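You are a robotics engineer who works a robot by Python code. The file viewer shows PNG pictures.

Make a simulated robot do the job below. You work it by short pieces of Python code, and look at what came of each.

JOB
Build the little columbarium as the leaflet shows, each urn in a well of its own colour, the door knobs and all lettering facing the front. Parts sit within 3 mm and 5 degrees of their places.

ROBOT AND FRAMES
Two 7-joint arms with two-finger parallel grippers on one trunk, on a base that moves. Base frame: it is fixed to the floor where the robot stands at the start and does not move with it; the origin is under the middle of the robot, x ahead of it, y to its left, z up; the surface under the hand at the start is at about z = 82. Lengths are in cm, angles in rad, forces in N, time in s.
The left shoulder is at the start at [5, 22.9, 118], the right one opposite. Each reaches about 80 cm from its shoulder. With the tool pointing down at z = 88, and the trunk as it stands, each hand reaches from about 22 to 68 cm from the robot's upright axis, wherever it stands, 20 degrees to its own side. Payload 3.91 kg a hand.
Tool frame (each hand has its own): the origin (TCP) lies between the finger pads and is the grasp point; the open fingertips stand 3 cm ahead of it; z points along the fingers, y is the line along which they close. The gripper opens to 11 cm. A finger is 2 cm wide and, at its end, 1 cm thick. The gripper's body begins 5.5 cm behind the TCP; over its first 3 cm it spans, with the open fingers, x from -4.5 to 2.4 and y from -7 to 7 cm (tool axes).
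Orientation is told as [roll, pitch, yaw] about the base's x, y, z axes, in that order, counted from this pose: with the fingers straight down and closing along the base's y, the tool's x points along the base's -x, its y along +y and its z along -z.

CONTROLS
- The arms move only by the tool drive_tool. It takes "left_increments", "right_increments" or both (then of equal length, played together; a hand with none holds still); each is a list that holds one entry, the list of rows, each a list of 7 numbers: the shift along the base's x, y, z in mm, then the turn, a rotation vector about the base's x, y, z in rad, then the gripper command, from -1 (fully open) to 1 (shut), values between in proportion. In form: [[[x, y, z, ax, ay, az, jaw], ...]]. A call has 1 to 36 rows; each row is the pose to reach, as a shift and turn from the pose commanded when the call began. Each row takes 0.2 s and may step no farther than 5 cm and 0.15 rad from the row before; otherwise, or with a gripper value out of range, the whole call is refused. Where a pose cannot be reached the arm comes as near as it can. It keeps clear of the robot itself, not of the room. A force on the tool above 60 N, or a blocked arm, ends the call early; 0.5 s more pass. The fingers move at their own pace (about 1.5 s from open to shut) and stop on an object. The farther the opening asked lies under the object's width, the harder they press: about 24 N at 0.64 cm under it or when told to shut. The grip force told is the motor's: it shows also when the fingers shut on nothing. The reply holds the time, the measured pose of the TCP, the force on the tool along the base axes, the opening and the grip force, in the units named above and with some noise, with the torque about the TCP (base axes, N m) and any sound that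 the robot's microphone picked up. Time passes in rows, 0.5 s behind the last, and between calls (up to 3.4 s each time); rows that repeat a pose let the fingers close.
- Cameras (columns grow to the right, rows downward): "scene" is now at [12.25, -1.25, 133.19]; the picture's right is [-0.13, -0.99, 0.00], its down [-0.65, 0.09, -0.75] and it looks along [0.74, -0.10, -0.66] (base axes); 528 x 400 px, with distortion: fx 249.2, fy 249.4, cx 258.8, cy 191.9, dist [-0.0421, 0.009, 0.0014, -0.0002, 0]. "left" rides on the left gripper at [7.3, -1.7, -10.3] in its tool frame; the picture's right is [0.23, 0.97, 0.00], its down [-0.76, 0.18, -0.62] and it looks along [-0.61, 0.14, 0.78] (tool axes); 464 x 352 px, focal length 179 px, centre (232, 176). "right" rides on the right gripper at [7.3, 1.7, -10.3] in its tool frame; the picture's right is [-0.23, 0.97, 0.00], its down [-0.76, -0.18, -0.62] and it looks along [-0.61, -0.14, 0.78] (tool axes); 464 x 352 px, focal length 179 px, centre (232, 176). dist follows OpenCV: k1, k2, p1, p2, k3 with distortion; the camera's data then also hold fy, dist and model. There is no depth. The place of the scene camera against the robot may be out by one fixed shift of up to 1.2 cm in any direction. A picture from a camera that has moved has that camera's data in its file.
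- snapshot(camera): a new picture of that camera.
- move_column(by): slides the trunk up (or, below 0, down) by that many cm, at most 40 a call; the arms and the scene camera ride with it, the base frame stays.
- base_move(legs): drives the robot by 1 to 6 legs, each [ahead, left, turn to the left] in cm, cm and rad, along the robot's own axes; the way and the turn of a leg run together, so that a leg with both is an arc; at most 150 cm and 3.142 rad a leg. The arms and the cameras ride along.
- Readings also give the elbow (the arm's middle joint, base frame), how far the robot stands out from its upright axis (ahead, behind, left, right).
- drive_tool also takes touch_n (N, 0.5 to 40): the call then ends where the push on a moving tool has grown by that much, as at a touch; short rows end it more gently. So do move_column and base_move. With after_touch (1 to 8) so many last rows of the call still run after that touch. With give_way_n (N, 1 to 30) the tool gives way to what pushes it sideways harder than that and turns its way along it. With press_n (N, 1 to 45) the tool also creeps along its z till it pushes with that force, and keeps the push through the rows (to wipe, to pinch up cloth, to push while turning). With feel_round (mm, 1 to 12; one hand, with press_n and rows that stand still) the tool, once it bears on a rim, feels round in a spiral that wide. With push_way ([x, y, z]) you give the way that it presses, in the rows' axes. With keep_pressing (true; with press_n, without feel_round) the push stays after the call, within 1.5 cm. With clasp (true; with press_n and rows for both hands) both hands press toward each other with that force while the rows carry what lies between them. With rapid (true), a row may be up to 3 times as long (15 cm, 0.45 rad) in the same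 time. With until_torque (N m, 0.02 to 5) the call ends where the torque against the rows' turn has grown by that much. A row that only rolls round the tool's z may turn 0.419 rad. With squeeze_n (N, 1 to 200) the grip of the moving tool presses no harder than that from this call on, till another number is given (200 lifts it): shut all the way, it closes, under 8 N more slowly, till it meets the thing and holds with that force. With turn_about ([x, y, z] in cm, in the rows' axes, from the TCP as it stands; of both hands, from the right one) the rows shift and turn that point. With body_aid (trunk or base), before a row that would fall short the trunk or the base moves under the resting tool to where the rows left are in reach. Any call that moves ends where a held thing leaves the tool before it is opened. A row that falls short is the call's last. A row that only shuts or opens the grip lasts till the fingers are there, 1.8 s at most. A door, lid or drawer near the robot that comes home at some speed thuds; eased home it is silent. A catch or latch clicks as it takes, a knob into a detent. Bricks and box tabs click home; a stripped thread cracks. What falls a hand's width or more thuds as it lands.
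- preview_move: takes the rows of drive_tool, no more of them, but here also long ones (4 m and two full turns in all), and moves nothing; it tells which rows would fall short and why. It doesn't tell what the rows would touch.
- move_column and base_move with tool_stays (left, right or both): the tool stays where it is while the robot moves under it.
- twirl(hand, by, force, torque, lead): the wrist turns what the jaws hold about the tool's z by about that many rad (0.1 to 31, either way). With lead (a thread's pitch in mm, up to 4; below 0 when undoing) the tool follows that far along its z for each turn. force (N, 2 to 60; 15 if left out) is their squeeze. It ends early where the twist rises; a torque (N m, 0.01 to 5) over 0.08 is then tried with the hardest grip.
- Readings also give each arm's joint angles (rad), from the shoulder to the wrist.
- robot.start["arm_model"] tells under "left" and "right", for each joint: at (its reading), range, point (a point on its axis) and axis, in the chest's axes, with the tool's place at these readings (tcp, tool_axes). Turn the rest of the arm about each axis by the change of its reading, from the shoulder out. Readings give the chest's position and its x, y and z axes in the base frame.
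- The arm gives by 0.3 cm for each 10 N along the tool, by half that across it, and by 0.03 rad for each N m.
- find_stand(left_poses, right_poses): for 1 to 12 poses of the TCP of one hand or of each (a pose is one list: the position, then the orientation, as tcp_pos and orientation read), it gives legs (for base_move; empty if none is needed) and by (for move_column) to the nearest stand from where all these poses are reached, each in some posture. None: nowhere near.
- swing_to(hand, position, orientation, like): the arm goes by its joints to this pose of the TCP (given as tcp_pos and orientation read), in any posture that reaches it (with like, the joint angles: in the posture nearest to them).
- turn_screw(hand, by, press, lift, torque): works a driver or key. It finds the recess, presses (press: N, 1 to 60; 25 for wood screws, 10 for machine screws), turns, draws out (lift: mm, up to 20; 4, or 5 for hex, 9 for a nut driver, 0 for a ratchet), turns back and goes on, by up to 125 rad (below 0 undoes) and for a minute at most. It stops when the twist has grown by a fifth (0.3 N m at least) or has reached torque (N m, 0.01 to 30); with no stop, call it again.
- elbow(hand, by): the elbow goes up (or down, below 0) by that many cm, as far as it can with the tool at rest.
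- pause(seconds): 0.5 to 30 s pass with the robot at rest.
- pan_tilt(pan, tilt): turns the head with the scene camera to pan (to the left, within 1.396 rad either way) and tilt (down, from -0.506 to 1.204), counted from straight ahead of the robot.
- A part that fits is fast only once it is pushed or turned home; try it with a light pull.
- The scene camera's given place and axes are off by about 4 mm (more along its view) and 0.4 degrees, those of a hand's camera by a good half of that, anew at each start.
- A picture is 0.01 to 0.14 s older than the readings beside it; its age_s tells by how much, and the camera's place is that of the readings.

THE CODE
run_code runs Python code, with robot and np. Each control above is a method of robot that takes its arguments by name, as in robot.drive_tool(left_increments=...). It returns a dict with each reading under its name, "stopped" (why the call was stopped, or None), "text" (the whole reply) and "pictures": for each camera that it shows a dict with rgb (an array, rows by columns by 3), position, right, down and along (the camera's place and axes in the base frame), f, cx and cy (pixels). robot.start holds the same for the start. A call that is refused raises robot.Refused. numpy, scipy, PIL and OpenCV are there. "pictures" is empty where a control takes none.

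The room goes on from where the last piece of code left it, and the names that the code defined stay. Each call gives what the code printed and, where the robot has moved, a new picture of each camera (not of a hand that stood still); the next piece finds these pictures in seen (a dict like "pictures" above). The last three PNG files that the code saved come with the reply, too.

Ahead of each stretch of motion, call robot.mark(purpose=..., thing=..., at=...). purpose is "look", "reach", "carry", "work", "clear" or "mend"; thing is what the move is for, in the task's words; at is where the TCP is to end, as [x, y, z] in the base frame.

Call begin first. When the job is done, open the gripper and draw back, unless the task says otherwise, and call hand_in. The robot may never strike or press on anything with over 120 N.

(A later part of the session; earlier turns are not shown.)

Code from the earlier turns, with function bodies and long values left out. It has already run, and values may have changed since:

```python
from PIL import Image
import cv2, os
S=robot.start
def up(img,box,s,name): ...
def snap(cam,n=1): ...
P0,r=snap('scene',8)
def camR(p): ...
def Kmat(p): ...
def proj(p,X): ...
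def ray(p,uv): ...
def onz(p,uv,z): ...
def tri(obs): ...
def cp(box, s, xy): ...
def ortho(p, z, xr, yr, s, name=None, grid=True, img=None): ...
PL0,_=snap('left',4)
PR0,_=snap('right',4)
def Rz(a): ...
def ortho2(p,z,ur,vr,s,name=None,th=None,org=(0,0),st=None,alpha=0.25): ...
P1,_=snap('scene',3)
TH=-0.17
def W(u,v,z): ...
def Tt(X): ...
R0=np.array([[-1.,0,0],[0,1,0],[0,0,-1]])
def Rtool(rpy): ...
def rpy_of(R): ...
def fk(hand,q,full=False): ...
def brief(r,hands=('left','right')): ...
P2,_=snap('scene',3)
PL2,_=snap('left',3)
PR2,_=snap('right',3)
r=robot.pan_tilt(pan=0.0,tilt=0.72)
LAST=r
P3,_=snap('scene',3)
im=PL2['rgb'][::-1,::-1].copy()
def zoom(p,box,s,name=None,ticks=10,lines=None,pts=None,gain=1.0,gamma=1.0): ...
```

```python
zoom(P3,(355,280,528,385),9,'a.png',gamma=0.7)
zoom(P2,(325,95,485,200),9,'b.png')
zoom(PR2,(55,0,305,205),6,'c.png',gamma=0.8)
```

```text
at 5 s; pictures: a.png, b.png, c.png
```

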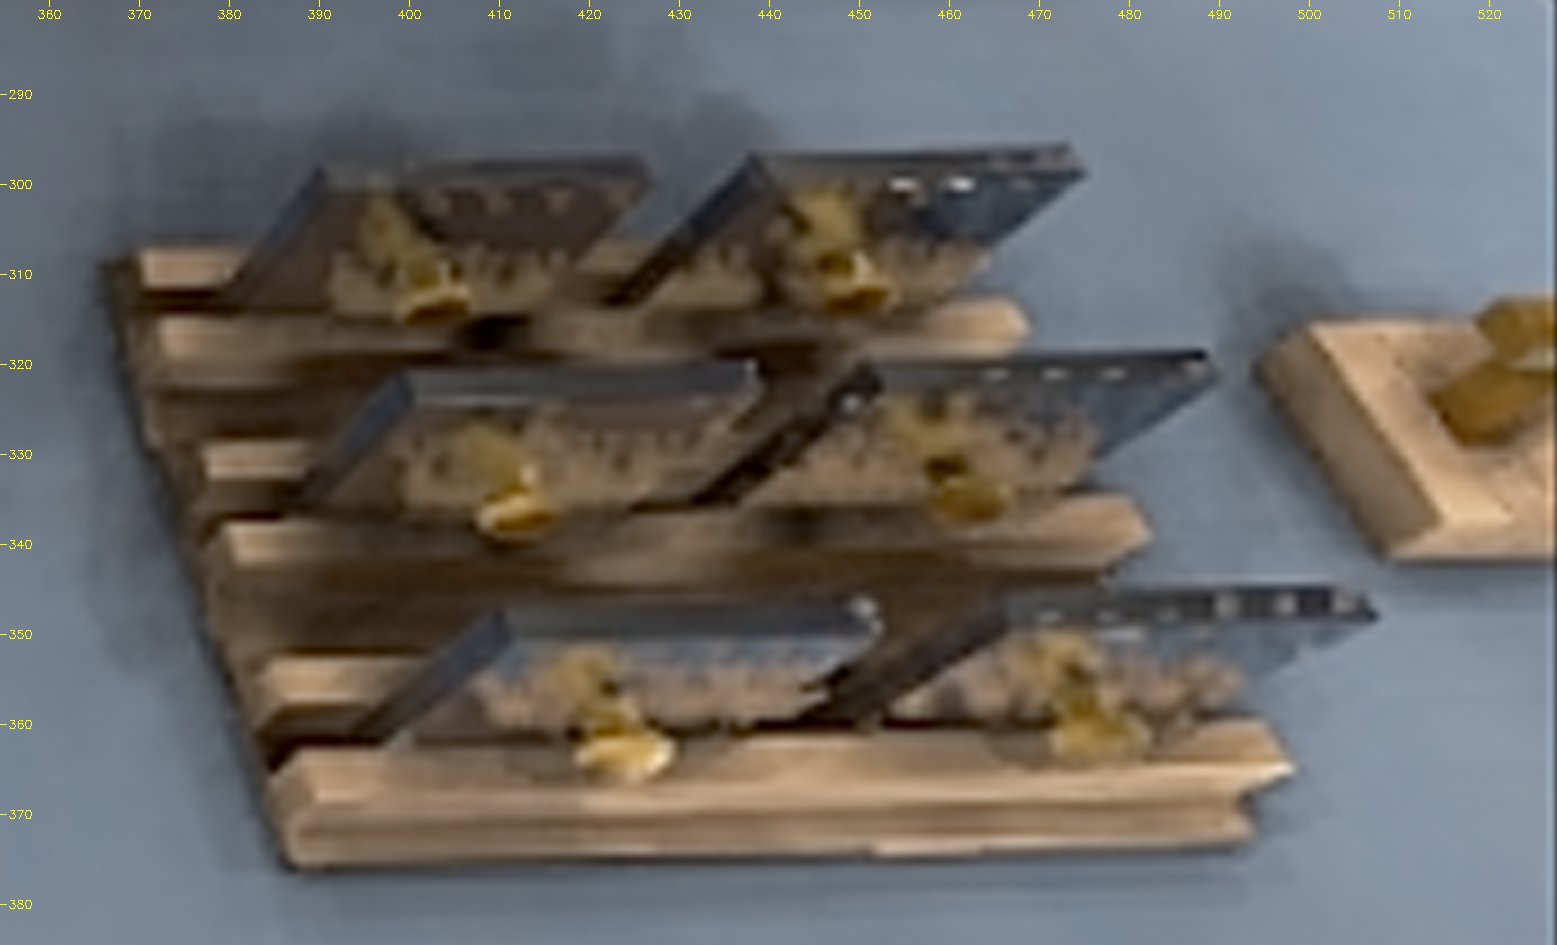

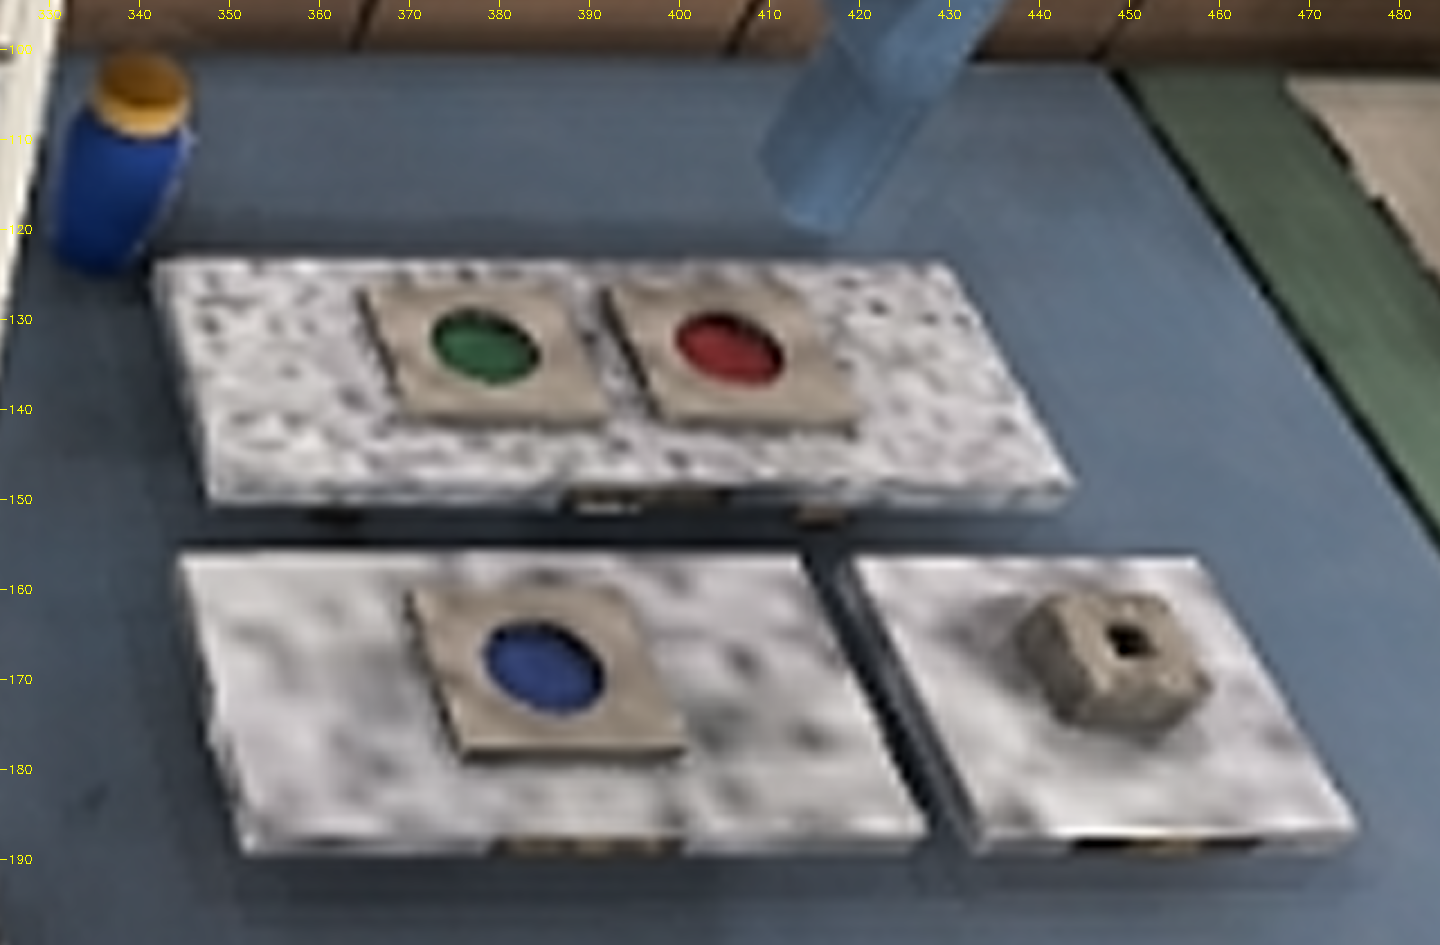

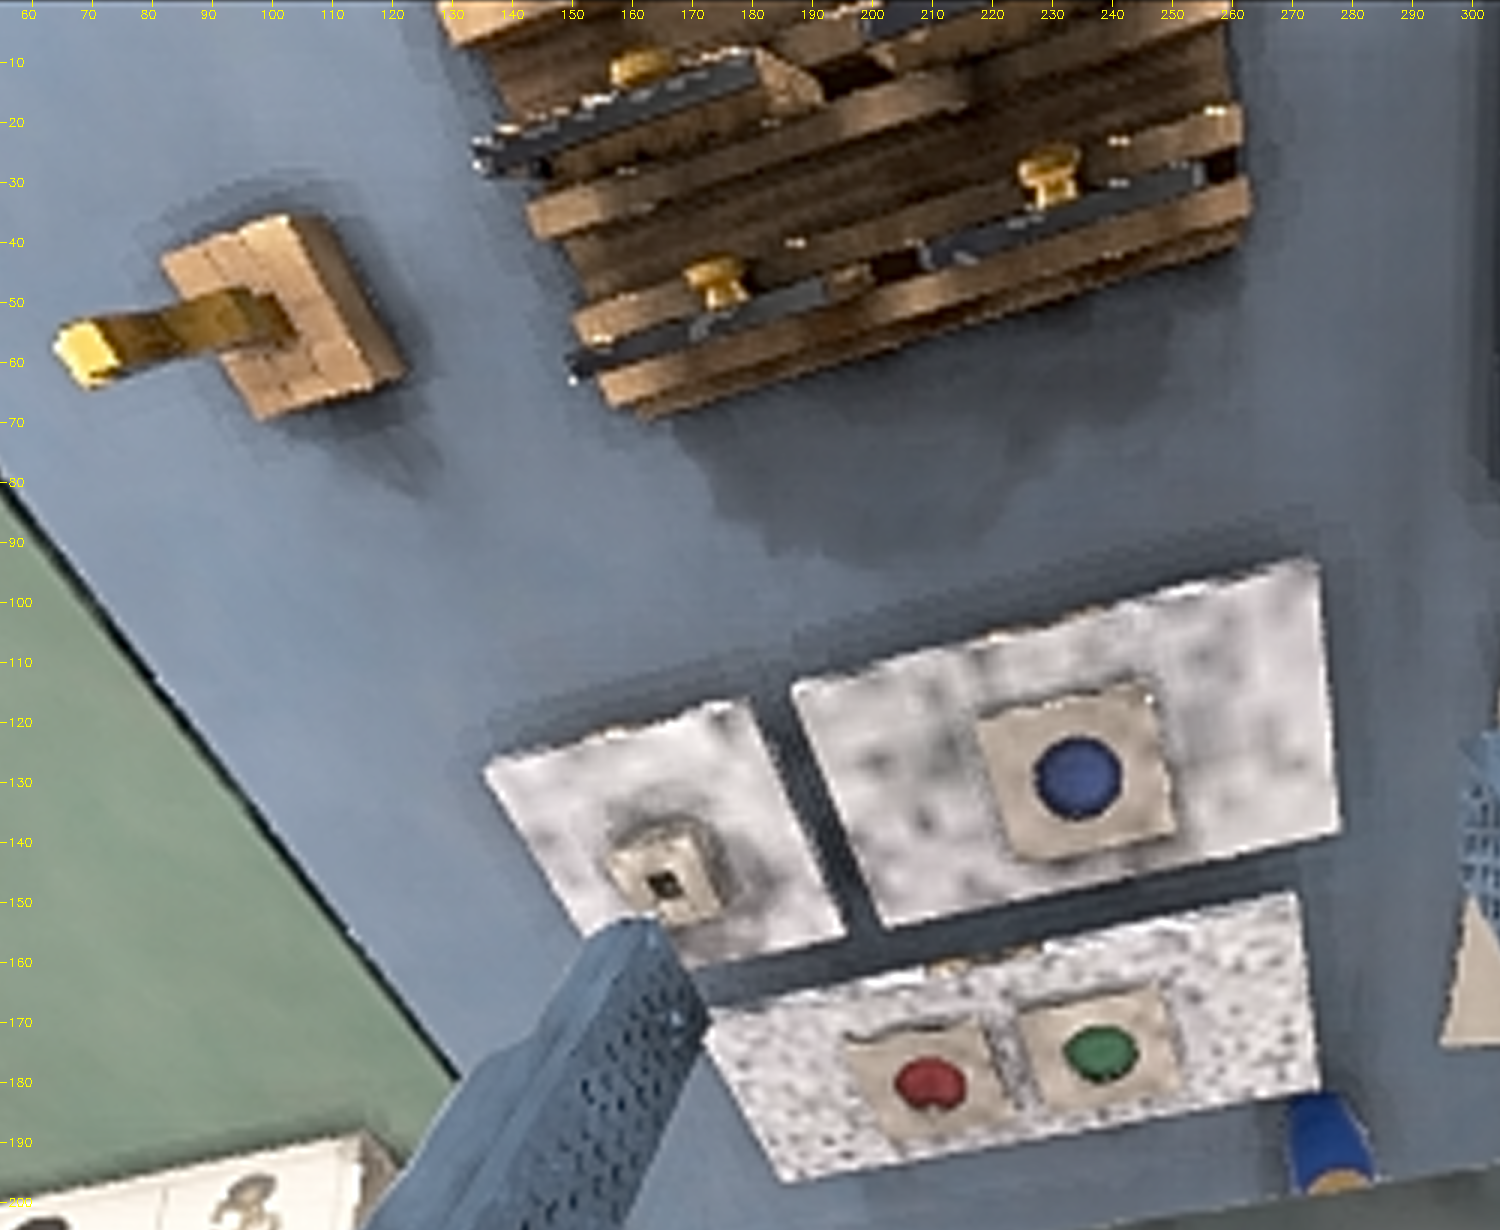

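```python
lib=r'''
import numpy as np, cv2
from scipy.optimize import least_squares
from scipy.ndimage import map_coordinates, gaussian_filter1d
PAR={};PRI={}
def setp(name,v,s): PAR[name]=float(v);PRI[name]=(float(v),float(s))
for c in ('scene','left','right'):
    for i in range(3):
        setp(f'{c}.r{i}',0,0.007 if c=='scene' else 0.004); setp(f'{c}.p{i}',0,(0.3 if i<2 else 0.5) if c=='scene' else (0.17 if i<2 else 0.28))
for i in range(3): setp(f'scene.s{i}',0,0.5)
VIEWS={}
def rv(v): return cv2.Rodrigues(np.array(v,float))[0]
def addview(name,cam,p,rd):
    R=Rz(TH)
    v=dict(name=name,cam=cam,img=p.get('avg',p['rgb']).astype(np.float32),rgb=p['rgb'],pos=Tt(p['position']),R=camR(p)@R,f=p['f'],fy=p.get('fy',p['f']),cx=p['cx'],cy=p['cy'],dist=p.get('dist'),objs={})
    v['hands']={h:(Tt(rd[h+'_tcp_pos']),R.T@Rtool(rd[h+'_orientation']),rd[h+'_grip_width']) for h in ('left','right')}
    v['chest']=(Tt(rd['chest position']),R.T@np.array(rd['chest axes']).T); v['q']={h:np.array(rd[h+'_joint angles']) for h in ('left','right')}
    if cam!='scene': # use the exact mount, the given place is rounded
        pass
    u,_,vt=np.linalg.svd(v['R']); v['R']=u@vt
    for i in range(3): setp(f'{name}.dr{i}',0,0.0006); setp(f'{name}.dp{i}',0,0.03)
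    VIEWS[name]=v; return v
def cam(v,P=None):
    P=P or PAR; c=v['cam']; n=v['name']
    R=rv([P[f'{c}.r{i}']+P[f'{n}.dr{i}'] for i in range(3)])@v['R']
    pos=v['pos']+np.array([P[f'{c}.p{i}']+P[f'{n}.dp{i}'] for i in range(3)])@v['R']
    if c=='scene': pos=pos+v['chest'][1]@np.array([P[f'scene.s{i}'] for i in range(3)])
    d=dict(position=pos,right=R[0],down=R[1],along=R[2],f=v['f'],fy=v['fy'],cx=v['cx'],cy=v['cy'],rgb=v['rgb'],avg=v['img'])
    if v['dist'] is not None: d['dist']=v['dist']
    return d
def C(n): return cam(VIEWS[n])
SHAPE={}   # shape name -> f(P) -> list of (kind,lo,hi)
INST={}    # instance -> dict(shape, parent)  pose params inst.x .y .z .a .rx .ry
def inst(name,shape,x,y,z,a,parent=None,sx=1.,sz=0.001,sa=0.1,st=1e-5,rx=0,ry=0):
    INST[name]=dict(shape=shape,parent=parent)
    sx=np.broadcast_to(sx,2); st=np.broadcast_to(st,2)
    setp(name+'.x',x,sx[0]);setp(name+'.y',y,sx[1]);setp(name+'.z',z,sz);setp(name+'.a',a,sa);setp(name+'.rx',rx,st[0]);setp(name+'.ry',ry,st[1])
def pose(name,v=None,P=None):
    P=P or PAR; I=INST[name]
    t=np.array([P[name+'.x'],P[name+'.y'],P[name+'.z']]); R=Rz(P[name+'.a'])@rv([P[name+'.rx'],P[name+'.ry'],0])
    if 'R0' in I: R=I['R0']@R
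    par=I['parent']
    if par=='table': return t+[0,0,P['table.z']],R
    if par in ('left','right'):
        X,Rh,_=v['hands'][par]; Rh=Rh@R0; return X+Rh@t,Rh@R
    if par is None: return t,R
    tp,Rp=pose(par,v,P); return tp+Rp@t,Rp@R
def prims(name,P=None): return SHAPE[INST[name]['shape']](P or PAR)
def robot_boxes(v):
    B=[]
    for h,(X,R,w) in v['hands'].items():
        for s in (-1,1):
            a,b=sorted([s*(w/2-0.15),s*(w/2+1.2)]); B.append((X,R,np.array([-1.15,a,0.5]),np.array([1.15,b,3.15])))
            a,b=sorted([s*(w/2-0.15),s*(w/2+1.9)]); B.append((X,R,np.array([-1.3,a,-6]),np.array([1.3,b,0.9])))
        B.append((X,R,np.array([-4.6,-7.2,-13]),np.array([2.55,7.2,-5.35])))
        if v['cam']!=h:
            B.append((X,R,np.array([-5,-5,-24]),np.array([5,5,-13]))); B.append((X,R,np.array([2,-4.5,-16]),np.array([10.5,4.5,-8])))
            _,_,pts,_=fk(h,v['q'][h],True); pts=v['chest'][0]+pts@v['chest'][1].T
            for a,b in ((pts[3],pts[5]),(pts[2],pts[3])):
                d=b-a;L=np.linalg.norm(d);d=d/L;e=np.cross(d,[0.1,0.2,1]);e/=np.linalg.norm(e)
                B.append((a,np.array([e,np.cross(d,e),d]).T,np.array([-5.5,-5.5,-3]),np.array([5.5,5.5,L+4])))
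    return B
def hit(o,X,B,eps=0.06):
    d=X-o;L=np.linalg.norm(d,axis=1);d=d/L[:,None];out=np.zeros(len(X),bool)
    for b in B:
        t,R,lo,hi=b[:4]
        ol=(o-t)@R;dl=d@R;dl=np.where(np.abs(dl)<1e-9,1e-9,dl)
        t1=(lo-ol)/dl;t2=(hi-ol)/dl
        tn=np.minimum(t1,t2).max(1);tf=np.maximum(t1,t2).min(1)
        if len(b)>4: # upright cylinder
            c=(lo+hi)/2;rr=(hi[0]-lo[0])/2;oc=ol[:2]-c[:2];A=(dl[:,:2]**2).sum(1);Bq=dl[:,:2]@oc;D=Bq**2-A*(oc@oc-rr*rr)
            sq=np.sqrt(np.maximum(D,0));tn=np.maximum(tn,(-Bq-sq)/A);tf=np.where(D>0,np.minimum(tf,(-Bq+sq)/A),-1)
        out|=(tn<tf-1e-4)&(tf>0)&(tn<L-eps)
    return out
def inside(X,B):
    out=np.zeros(len(X),bool)
    for b in B:
        t,R,lo,hi=b[:4];l=(X-t)@R;m=np.all((l>lo)&(l<hi),1)
        if len(b)>4: m&=np.linalg.norm(l[:,:2]-(lo+hi)[:2]/2,axis=1)<(hi[0]-lo[0])/2
        out|=m
    return out
def scene_boxes(v,shrink=0.0):
    B=[]
    for n in v['objs']:
        t,R=pose(n,v)
        for k,lo,hi in prims(n):
            if k in('box','occ'): B.append((t,R,np.array(lo)+shrink,np.array(hi)-shrink))
            elif k in('cyl','cocc'): B.append((t,R,np.array(lo)+shrink,np.array(hi)-shrink,1))
    return B
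def samples(v,names,step=3.0):
    c=cam(v);o=c['position'];Bs=scene_boxes(v,0.012);Bf=scene_boxes(v,0)+[(np.zeros(3),np.eye(3),np.array([0,-200,0]),np.array([200,200,PAR['table.z']]))];RB=robot_boxes(v);out={}
    H,Wd=v['rgb'].shape[:2]
    for n in names:
        t,R=pose(n,v);idx=[];fr=[];tg=[];ch=[];eid=[];e=0
        dist=np.linalg.norm(t-o);ds=step*dist/v['f']
        for j,(k,lo,hi) in enumerate(prims(n)):
            lo=np.array(lo,float);hi=np.array(hi,float);sz=hi-lo
            if k in('box','rect'):
                for ax in range(3):
                    if sz[ax]<0.25: continue
                    m=max(1,int(sz[ax]/ds));a,b=[i for i in range(3) if i!=ax]
                    for fa in ((0,1) if sz[a]>0 else (0,)):
                        for fb in ((0,1) if sz[b]>0 else (0,)):
                            F=np.zeros((m,3));F[:,ax]=(np.arange(m)+.5)/m;F[:,a]=fa;F[:,b]=fb;e+=1
                            idx+=[j]*m;fr.append(F);tg.append(np.tile(np.eye(3)[ax],(m,1)));ch+=[ax if k=='box' else -1]*m;eid+=[e]*m
            elif k in('cyl','circ','circx'):
                m=max(8,int(np.pi*sz[1]/ds));an=(np.arange(m)+.5)*2*np.pi/m
                for fz in ((0,1) if k=='cyl' else (0,)):
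                    F=np.c_[.5+.5*np.cos(an),.5+.5*np.sin(an),np.full(m,fz)];T=np.c_[-np.sin(an),np.cos(an),0*an];e+=1
                    if k=='circx': F=F[:,[2,0,1]];T=T[:,[2,0,1]]
                    idx+=[j]*m;fr.append(F);tg.append(T);ch+=[-1]*m;eid+=[e]*m
            elif k=='sil': # ring of a body of revolution; hi[2]-lo[2] holds the slope dr/dz
                rr=sz[0]/2;sl=sz[2];cen=np.array([(lo[0]+hi[0])/2,(lo[1]+hi[1])/2,lo[2]]);ol=(o-t)@R-cen;D=np.hypot(ol[0],ol[1]);cs=(rr+sl*ol[2])/D
                if abs(cs)<0.97:
                    an=np.arctan2(ol[1],ol[0])+np.array([-1,1])*np.arccos(cs);e+=1
                    idx+=[j]*2;fr.append(np.c_[.5+.5*np.cos(an),.5+.5*np.sin(an),0*an]);tg.append(np.c_[sl*np.cos(an),sl*np.sin(an),1+0*an]);ch+=[-1]*2;eid+=[e]*2
        if not idx: continue
        idx=np.array(idx);fr=np.vstack(fr);tg=np.vstack(tg);ch=np.array(ch);eid=np.array(eid)
        X=spts(n,v,idx,fr);ok=((X-o)@c['along']>2)
        occ=np.zeros(len(X),int)
        for sa in(-1,1):
            for sb in(-1,1):
                off=np.zeros((len(X),3));ii=np.arange(len(X));off[ii,(ch+1)%3]=sa*0.03;off[ii,(ch+2)%3]=sb*0.03
                occ+=inside(X+off@R.T,Bf)
        ok&=(ch<0)|(occ==1)|(occ==3)
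        ok&=~hit(o,X,Bs,0.1)&~hit(o,X,RB,0.0)
        uv=proj(c,X);ok&=(uv[:,0]>3)&(uv[:,0]<Wd-4)&(uv[:,1]>3)&(uv[:,1]<H-4)
        if v.get('mask') is not None: ok&=~v['mask'](uv)
        tt=proj(c,X+0.05*tg@R.T)-uv;tl=np.linalg.norm(tt,axis=1);tt=tt/np.maximum(tl,1e-9)[:,None]
        w=np.clip(tl/(0.05*v['f']/dist),0,1)
        if ok.any(): out[n]=dict(idx=idx[ok],fr=fr[ok],uv=uv[ok],tt=tt[ok],eid=eid[ok],wf=w[ok],conc=(occ[ok]==3)&(ch[ok]>=0))
    return out
def spts(n,v,idx,fr,P=None):
    t,R=pose(n,v,P);pr=prims(n,P);lo=np.array([p[1] for p in pr],float)[idx];hi=np.array([p[2] for p in pr],float)[idx]
    return t+(lo+fr*(hi-lo))@R.T
def measure(v,s,rad,thr=4.0):
    uv=s['uv'];tt=s['tt'];nn=np.c_[-tt[:,1],tt[:,0]];ds=np.arange(-rad-1.5,rad+1.51,0.25)
    prof=0
    for k in(-1,0,1):
        q=uv[:,None,:]+ds[None,:,None]*nn[:,None,:]+k*tt[:,None,:]
        prof=prof+cv2.remap(v['img'],q[...,0].astype(np.float32),q[...,1].astype(np.float32),cv2.INTER_CUBIC,borderMode=cv2.BORDER_REPLICATE)/3
    g=np.linalg.norm(gaussian_filter1d(prof,2.0,axis=1,order=1),axis=2)*4/np.sqrt(3)
    pk=np.zeros_like(g,bool);pk[:,1:-1]=(g[:,1:-1]>g[:,:-2])&(g[:,1:-1]>=g[:,2:]);pk&=(np.abs(ds)<=rad)[None]
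    sc=np.where(pk,np.sqrt(g)*np.exp(-0.5*(ds/(0.9*rad))**2)[None],0);i=np.clip(sc.argmax(1),1,len(ds)-2);ii=np.arange(len(uv))
    a,b,c_=g[ii,i-1],g[ii,i],g[ii,i+1];d=ds[i]+0.25*np.clip(0.5*(a-c_)/np.minimum(a-2*b+c_,-1e-6),-1,1)
    ok=(sc[ii,i]>0)&(b>thr)
    s['nn']=nn;s['m']=uv+d[:,None]*nn;s['w']=np.where(ok,np.clip(b/15,0.2,1),0)*np.sqrt(s['wf']);s['g']=b
def collect(views,names,rad):
    D=[]
    for vn in views:
        v=VIEWS[vn];nm=[n for n in names if n in v['objs'] and v['objs'][n]]
        S_=samples(v,nm)
        if not S_: continue
        alluv=np.vstack([s['uv'] for s in S_.values()]);allt=np.vstack([s['tt'] for s in S_.values()]);alle=np.concatenate([s['eid']+1000*i for i,s in enumerate(S_.values())])
        for i,(n,s) in enumerate(S_.items()):
            measure(v,s,rad)
            # drop samples with a near parallel neighbour edge
            dv=alluv[None]-s['uv'][:,None];dn=np.abs((dv*s['nn'][:,None]).sum(2));dt=np.abs((dv*s['tt'][:,None]).sum(2))
            near=((dn<1.7)&(dn>0.15)&(dt<2.2)&(np.abs(s['tt']@allt.T)>0.9)&(alle[None]!=(s['eid']+1000*i)[:,None])).any(1)
            s['w']=s['w']*np.where(near,0.3,1)*np.where(s['conc'],0.7,1)*v['objs'][n]
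            k=s['w']>0
            if k.any(): D.append((vn,n,{a:b[k] for a,b in s.items()}))
    return D
class Track(dict):
    def __init__(s,d): super().__init__(d); s.used=set()
    def __getitem__(s,k): s.used.add(k); return super().__getitem__(k)
def resid(d,P):
    vn,n,s=d;v=VIEWS[vn]
    return ((proj(cam(v,P),spts(n,v,s['idx'],s['fr'],P))-s['m'])*s['nn']).sum(1)
COV={}
def fit(views,names,free,rads=(2.5,1.8,1.3),sig=0.45,verbose=True,extra=None):
    for rad in rads:
        D=collect(views,names,rad);deps=[]
        for d in D:
            T=Track(PAR);resid(d,T);deps.append(T.used)
        used=set().union(*deps) if deps else set()
        keys=[k for k in PAR if k in used and PRI[k][1]>2e-3*(0.01 if ('.dr' in k or k.endswith(('.a','.rx','.ry'))) else 1) and free(k)];ix={k:i for i,k in enumerate(keys)}
        for it in range(3):
            A=np.diag([1/PRI[k][1]**2 for k in keys]);b=np.array([-(PAR[k]-PRI[k][0])/PRI[k][1]**2 for k in keys]);allr=[]
            for d,dep in zip(D,deps):
                r=resid(d,PAR);w=d[2]['w']**2/(1+(r/(0.3*rad))**2)/sig**2;ks=[k for k in dep if k in ix];allr.append(r)
                if not ks: continue
                J=np.zeros((len(r),len(ks)))
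                for j,k in enumerate(ks):
                    o=PAR[k];PAR[k]=o+1e-4;J[:,j]=(resid(d,PAR)-r)/1e-4;PAR[k]=o
                ii=np.array([ix[k] for k in ks]);A[np.ix_(ii,ii)]+=J.T@(J*w[:,None]);b[ii]-=J.T@(w*r)
            dx=np.linalg.solve(A,b)
            for k in keys: PAR[k]+=dx[ix[k]]
    sd=np.sqrt(np.diag(np.linalg.inv(A)))
    for k in keys: COV[k]=sd[ix[k]]
    if verbose:
        allr=np.concatenate(allr);print('n',len(allr),'median |r| %.2f px'%np.median(np.abs(allr)))
    return D
def show(*pre):
    for p in pre:
        print(p,' '.join('%s=%.3f(%.3f)'%(k[len(p)+1:],PAR[k],COV.get(k,0)) if abs(PAR[k])>0.1 else '%s=%.4f(%.4f)'%(k[len(p)+1:],PAR[k],COV.get(k,0)) for k in PAR if k.startswith(p+'.') and (k in COV or PRI[k][1]>2e-3)))
def overlay(vn,names,box=None,s=None,name=None,size=1300,gamma=1.0,pad=8,flip=False,step=1.0):
    v=VIEWS[vn];S_=samples(v,[n for n in names if n in v['objs']],step=step);H,Wd=v['rgb'].shape[:2]
    if box is None:
        a=np.vstack([q['uv'] for q in S_.values()]);box=(int(max(0,a[:,0].min()-pad)),int(max(0,a[:,1].min()-pad)),int(min(Wd,a[:,0].max()+pad)),int(min(H,a[:,1].max()+pad)))
    s=s or min(14,size/max(box[2]-box[0],(box[3]-box[1])*1.2))
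    im=zoom(cam(v),box,s,gamma=gamma)
    for q in S_.values():
        for u in (q['uv']-box[:2]+0.5)*s-0.5: cv2.circle(im,(int(u[0]*16),int(u[1]*16)),16,(0,255,0),-1,cv2.LINE_AA,4)
    if flip: im=im[::-1,::-1].copy()
    if name: Image.fromarray(im).save(name)
    return im
def tile(ims,name,cols=2):
    h=max(i.shape[0] for i in ims);w=max(i.shape[1] for i in ims);rows=(len(ims)+cols-1)//cols
    out=np.zeros((h*rows,w*cols,3),np.uint8)
    for k,i in enumerate(ims): out[(k//cols)*h:(k//cols)*h+i.shape[0],(k%cols)*w:(k%cols)*w+i.shape[1]]=i
    Image.fromarray(out).save(name)
'''
open('lib.py','w').write(lib); exec(lib)
addview('S0','scene',P0,S);addview('L0','left',PL0,S);addview('R0','right',PR0,S)
addview('S1','scene',P1,S)
addview('S2','scene',P2,LAST);addview('S3','scene',P3,LAST);addview('L2','left',PL2,LAST);addview('R2','right',PR2,LAST)
def t3(*a): 
    X,e=tri([(C(n),uv) for n,uv in a]); print(X,[x.tolist() for x in e]); return X
z3=lambda x,y:cp((0,0),3,(x,y))[0]
print('plinth corners top');
t3(('S0',cp((195,170),9,(182,135))[0]),('S3',z3(570,796)))
t3(('S0',cp((195,170),9,(1062,168))[0]),('S3',z3(973,799)))
t3(('S0',cp((195,170),9,(80,475))[0]),('S3',z3(518,1020)))
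t3(('S0',cp((195,170),9,(1120,515))[0]),('S3',z3(1021,1027)))
print('wells')
for a,b in(((373,268),(659,883)),((609,275),(770,886)),((848,287),(882,886))): t3(('S0',cp((195,170),9,a)[0]),('S3',z3(*b)))
print('wall2')
t3(('S0',cp((40,110),6,(815,750))[0]),('S3',(131.5,359.5)))
t3(('S0',cp((40,110),6,(430,822))[0]),('S3',(32,387.5)))
t3(('S0',cp((40,110),6,(775,488))[0]),('S3',(119,295)))
t3(('S0',cp((40,110),6,(772,608))[0]),('S3',(113.7,343)))
print('wall3')
t3(('S2',(79.3,164.5)),('L2',(375.5,113)));t3(('S2',(131,185.7)),('L2',(323.5,94)));t3(('S2',(111,97.7)),('S0',cp((40,110),6,(722,104))[0]));t3(('S2',(140.5,96.5)),('S0',cp((40,110),6,(846,104))[0]))
print('wall1')
t3(('S3',(24.5,284.3)),('S0',cp((40,110),6,(383,451))[0]));print(onz(C('S0'),cp((40,110),6,[(212,451),(98,585),(290,575)]),89.8))
print('slabs')
t3(('S2',(342,123.3)),('R2',(274.5,181.5)));t3(('S2',(429.5,123.5)),('R2',(185.5,196.5)));t3(('S2',(349,148.3)),('R2',(270.5,148.5)))
t3(('S2',(344.7,156)),('R2',(277.7,138)));t3(('S2',(413.3,156)),('R2',(202.5,154)));t3(('S2',(427.5,186.5)),('R2',(186.7,113.5)));t3(('S2',(352.5,186.5)),('R2',(274.3,92.5)))
t3(('S2',(419.5,156.5)),('R2',(195.5,155.3)));t3(('S2',(475,186.5)),('R2',(135.3,127.5)));t3(('S2',(435,186.5)),('R2',(179,116)));t3(('S2',(449.7,165.5)),('R2',(165.3,147)))
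t3(('S2',(385,168.5)),('R2',(234.3,129)));t3(('S2',(378.5,133)),('R2',(238,175)));t3(('S2',(405.5,133.3)),('R2',(209.7,180.3)))
print('doors')
t3(('S3',(475,299)),('R2',(149.5,60)));t3(('S3',(391,300.5)),('R2',(255,27.5)));t3(('S3',(508,347.5)),('S0',cp((310,120),6,(730,626))[0]));t3(('S3',(412,350.5)),('S0',cp((310,120),6,(335,620))[0]))
print('cross');t3(('R2',(69,57.7)),('S0',cp((310,120),6,(925,519))[0]))
print('urns')
t3(('L2',(323.3,57.3)),('S0',cp((40,110),6,(828,438))[0]));t3(('L2',(366.5,75.3)),('S0',cp((40,110),6,(646,422))[0]));t3(('L2',(408,95.3)),('S0',cp((40,110),6,(447,402))[0]))
t3(('S2',(69,139.5)),('S0',cp((40,110),6,(525,252))[0]));t3(('S2',(90,106)),('S0',cp((40,110),6,(621,140))[0]));t3(('S2',(340.3,103.2)),('S0',cp((310,120),6,(106,96))[0]))
```

```text
plinth corners top
[70.27 16.43 84.75] [[-0.1, -0.0], [0.1, 0.0]]
[ 70.   -13.35  84.43] [[0.2, -0.0], [-0.2, 0.0]]
[55.2  16.78 84.41] [[0.3, 0.1], [-0.5, -0.0]]
[ 54.48 -13.04  84.78] [[0.3, -0.1], [-0.5, 0.1]]
wells
[63.28  9.08 85.34] [[0.2, 0.0], [-0.2, -0.0]]
[62.86  1.69 85.69] [[0.2, 0.0], [-0.2, 0.0]]
[62.96 -5.72 85.35] [[0.2, -0.0], [-0.2, 0.0]]
wall2
[52.55 23.92 82.32] [[0.3, 0.1], [-0.5, -0.0]]
[48.36 39.42 81.97] [[0.0, 0.0], [-0.0, -0.0]]
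[60.53 26.26 90.35] [[0.2, 0.1], [-0.2, -0.1]]
[52.47 23.6  91.17] [[0.5, 0.2], [-0.8, -0.1]]
wall3
[73.01 40.46 90.11] [[-0.9, -0.3], [-1.0, -0.2]]
[73.28 32.78 81.57] [[-1.3, -0.1], [-1.3, -0.2]]
[96.   40.75 90.61] [[-0.3, -0.2], [0.2, 0.1]]
[97.03 33.22 90.12] [[-0.5, -0.3], [0.3, 0.2]]
wall1
[62.41 45.16 90.38] [[-0.2, -0.1], [0.1, 0.1]]
[[62.87 54.01 89.8 ]
 [54.05 53.68 89.8 ]
 [54.95 45.65 89.8 ]]
slabs
[ 91.11 -21.59  85.82] [[-0.4, -1.5], [-0.8, -1.4]]
[ 90.73 -45.72  86.12] [[-0.6, -0.9], [-0.7, -0.8]]
[ 81.56 -21.52  85.72] [[-0.3, -0.6], [-0.5, -0.6]]
[ 79.14 -19.84  85.77] [[-0.6, -1.3], [-0.9, -1.3]]
[ 79.08 -36.87  85.87] [[-1.1, -1.2], [-1.3, -1.2]]
[ 69.74 -36.79  85.87] [[-1.1, -0.8], [-1.3, -0.9]]
[ 69.91 -19.71  85.79] [[-0.7, -1.0], [-1.0, -1.1]]
[ 79.24 -38.68  85.52] [[-1.1, -1.2], [-1.3, -1.2]]
[ 70.21 -48.8   85.07] [[-1.5, -0.6], [-1.6, -0.6]]
[ 69.81 -38.53  85.83] [[-1.4, -1.0], [-1.6, -1.1]]
[ 75.14 -43.8   86.81] [[-1.3, -0.8], [-1.4, -0.8]]
[ 74.87 -28.41  86.11] [[-0.9, -1.1], [-1.1, -1.2]]
[ 86.54 -30.13  86.42] [[-0.5, -1.1], [-0.7, -1.0]]
[ 86.69 -37.48  86.23] [[-0.6, -1.0], [-0.8, -0.9]]
doors
[ 59.9  -38.2   89.18] [[-3.1, -1.5], [-3.3, -2.0]]
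[ 59.85 -22.23  89.74] [[-2.2, -2.1], [-2.4, -3.0]]
[ 51.29 -37.66  90.39] [[-0.3, 0.1], [0.2, -0.1]]
[ 51.37 -22.42  90.1 ] [[-0.2, 0.0], [0.1, -0.0]]
cross
[ 57.26 -48.45  90.58] [[-1.5, -0.0], [-0.8, 0.1]]
urns
[66.88 26.34 88.04] [[-0.5, -0.1], [-0.3, -0.1]]
[67.63 35.57 88.22] [[-0.6, -0.1], [-0.4, -0.2]]
[68.86 46.16 88.19] [[-0.0, -0.0], [-0.0, -0.0]]
[83.35 48.73 87.68] [[-0.4, -0.2], [0.2, 0.2]]
[96.21 48.11 87.95] [[-0.2, -0.1], [0.1, 0.1]]
[ 95.92 -21.51  88.25] [[-0.1, 0.0], [0.1, -0.0]]
at 5 s; pictures: none, as the robot has not moved
```

```python
setp('table.z',82,0.3)
for k,v,s in [('p',7.4,.15),('td',1.2,.2),('te',1.2,.2),('D',8.3,.3),('tb',0.8,.2),('H',8.3,.4),('sd',1.5,.3),('sh',0.6,.3),('lip',0.3,.1),('gw',0.8,.1),('gd',0.35,.1)]: setp('w.'+k,v,s)
for k,v,s in [('w',5.8,.3),('d',5.7,.3),('h',0.5,.2),('r',1.6,.2),('wx',0,0.2)]: setp('pad.'+k,v,s)
for k,v,s in [('L',29.8,.5),('D',15.3,.5),('H',2.6,.4),('px',0.5,.5)]: setp('pl.'+k,v,s)
for k,v,s in [('D',9.4,.3),('T',0.8,.2),('e',0.9,.3),('px',0.4,.3),('bw',3.2,.4),('bh',1.6,.4),('hw',1.2,.2),('bx',0.4,.4)]: setp('sl.'+k,v,s)
for k,v,s in [('W',6.7,.2),('H',7.4,.001),('T',0.6,.1)]: setp('dr.'+k,v,s)
def wall_shape(n):
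    def f(P):
        p,td,te,D,tb,H,sd,sh,lip,gw,gd=[P['w.'+k] for k in('p','td','te','D','tb','H','sd','sh','lip','gw','gd')]
        L=n*p-td+2*te;B=[('box',(D/2-tb,-L/2,0),(D/2,L/2,H)),('box',(-D/2,-L/2,0),(-D/2+sd,L/2,sh))]
        for i in range(n+1):
            c=(i-n/2)*p;a=-L/2 if i==0 else c-td/2;b=L/2 if i==n else c+td/2
            B+=[('box',(-D/2+lip+gw,a,0),(D/2,b,H)),('box',(-D/2,a,0),(-D/2+lip,b,H)),('box',(-D/2,a+(gd if i>0 else 0),0),(-D/2+lip+gw+.1,b-(gd if i<n else 0),H))]
        return B
    return f
def pads(P,n,x,z):
    B=[];w,d,h,r,wx,p=P['pad.w'],P['pad.d'],P['pad.h'],P['pad.r'],P['pad.wx'],P['w.p']
    for i in range(n):
        c=(i-(n-1)/2)*p;B+=[('box',(x-d/2,c-w/2,z),(x+d/2,c+w/2,z+h)),('circ',(x+wx-r,c-r,z+h),(x+wx+r,c+r,z+h))]
    return B
def plinth(P): return [('box',(-P['pl.D']/2,-P['pl.L']/2,0),(P['pl.D']/2,P['pl.L']/2,P['pl.H']))]+pads(P,3,P['pl.px'],P['pl.H'])
def slab_shape(n): # origin at the top face
    def f(P):
        L=n*P['w.p']+1.2+P['sl.e'];D=P['sl.D'];B=[('box',(-D/2,-L/2,-P['sl.T']),(D/2,L/2,0))]
        if n>1: return B+pads(P,n-1,P['sl.px'],0)
        b,h,hw,x=P['sl.bw']/2,P['sl.bh'],P['sl.hw']/2,P['sl.bx']
        return B+[('box',(x-b,-b,0),(x+b,b,h)),('rect',(x-hw,-hw,h),(x+hw,hw,h))]
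    return f
def door(P): # origin at the middle of the top edge
    return [('box',(-P['dr.T']/2,-P['dr.W']/2,-P['dr.H']),(P['dr.T']/2,P['dr.W']/2,0)),('occ',(-1.7,-0.85,-4.9),(-0.3,0.85,-3.1))]
def door_r(P): # in the rack: only the upper part counts
    return door(P)+[('occ',(-1.7,-4.5,-8),(1.7,4.5,-5.2))]
UZ=np.array([0.15,0.8,1.6,2.4,3.2,3.9,4.5,5.0]);
for i,r in enumerate([1.4,1.55,1.7,1.8,1.8,1.75,1.65,1.5]): setp(f'urn.r{i}',r,0.25)
setp('urn.H',6.1,0.4);setp('urn.lr',1.4,0.2);setp('urn.lh',0.8,0.3)
def urn(P):
    r=np.array([P[f'urn.r{i}'] for i in range(len(UZ))]);sl=np.gradient(r,UZ);H,lr,lh=P['urn.H'],P['urn.lr'],P['urn.lh']
    B=[('cyl',(-lr,-lr,H-lh),(lr,lr,H)),('circ',(-r[0],-r[0],0.05),(r[0],r[0],0.05))]
    for i in range(len(UZ)):
        B.append(('sil',(-r[i],-r[i],UZ[i]),(r[i],r[i],UZ[i]+sl[i])))
        q=r[i]-0.16;B.append(('cocc',(-q,-q,max(0,UZ[i]-.4)),(q,q,UZ[i]+.35)))
    return B
for k,v,s in [('t',1.0,.2),('H',7.5,.001),('A',5.0,.5),('az',2.0,.5),('at',1.0,.2)]: setp('cr.'+k,v,s)
def cross(P): # origin at the top
    t=P['cr.t']/2;return [('box',(-t,-t,-P['cr.H']),(t,t,0)),('box',(-t,-P['cr.A']/2,-P['cr.az']-P['cr.at']/2),(t,P['cr.A']/2,-P['cr.az']+P['cr.at']/2))]
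setp('cb.w',4.6,.5);setp('cb.h',2.0,.5)
def cblock(P): w=P['cb.w']/2;return [('box',(-w,-w,0),(w,w,P['cb.h']))]
setp('lf.W',42.2,1);setp('lf.H',30,1)
def leaflet(P): return [('box',(0,-P['lf.W']/2,0),(0.3,P['lf.W']/2,P['lf.H']))]
SHAPE.update(w1=wall_shape(1),w2=wall_shape(2),w3=wall_shape(3),plinth=plinth,s3=slab_shape(3),s2=slab_shape(2),s1=slab_shape(1),door=door,door_r=door_r,urn=urn,cross=cross,cblock=cblock,leaflet=leaflet)
inst('PL','plinth',62.5,1.7,0,-0.015,'table')
inst('W3','w3',84.8,36.8,0,np.pi/2+0.02,'table')
inst('W2','w2',54.5,32.8,0,np.pi+0.265,'table')
inst('W1','w1',58.4,49.2,0,np.pi/2-0.03,'table')
setp('SL.z',3.7,0.5)
for n,s,x,y in(('S3','s3',86.3,-33.7),('S2','s2',74.5,-28.3),('S1','s1',74.6,-43.6)): inst(n,s,x,y,3.7,-0.005,'table',sz=0.5)
for i,(x,y) in enumerate([(51.6,-25.8),(51.5,-34.2),(55.9,-25.8),(55.8,-34.2),(60.2,-25.8),(60.1,-34.2)]): inst(f'D{i}','door_r',x,y,8.2,0,'table',sz=0.5,sa=0.03,st=(1e-5,0.04))
for n,x,y in(('Ub1',66.9,26.3),('Ug1',67.6,35.6),('Ug2',68.9,46.2),('Ur1',83.4,48.7),('Ur2',96.2,48.1),('Ub2',95.9,-21.5)): inst(n,'urn',x,y,0,0,'table',sa=1e-6)
inst('CR','cross',57.2,-48.2,9.0,0,'table',sz=1,sa=0.05,st=0.02);inst('CB','cblock',57.2,-48.2,0,0,'table')
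inst('LF','leaflet',77.6,8.0,0,-0.15,'table',st=(1e-5,0.1),ry=0.52)
ALL=list(INST)
for v in VIEWS.values(): v['objs']={n:1.0 for n in ALL}
def chestmask(uv): return (uv[:,1]>250+((uv[:,0]-280)/270)**2*100-np.where(np.abs(uv[:,0]-290)<42,28,0))
VIEWS['S1']['mask']=chestmask;VIEWS['S2']['mask']=chestmask
overlay('S3',ALL,(0,150,528,400),3,'a.png',step=2);overlay('S0',ALL,(40,70,490,270),3.5,'b.png',step=2)
tile([overlay('L2',ALL,(0,0,464,220),3,step=2),overlay('R2',ALL,(0,0,464,220),3,step=2)],'c.png',1)
```

```text
at 5 s; pictures: a.png, b.png, c.png
```

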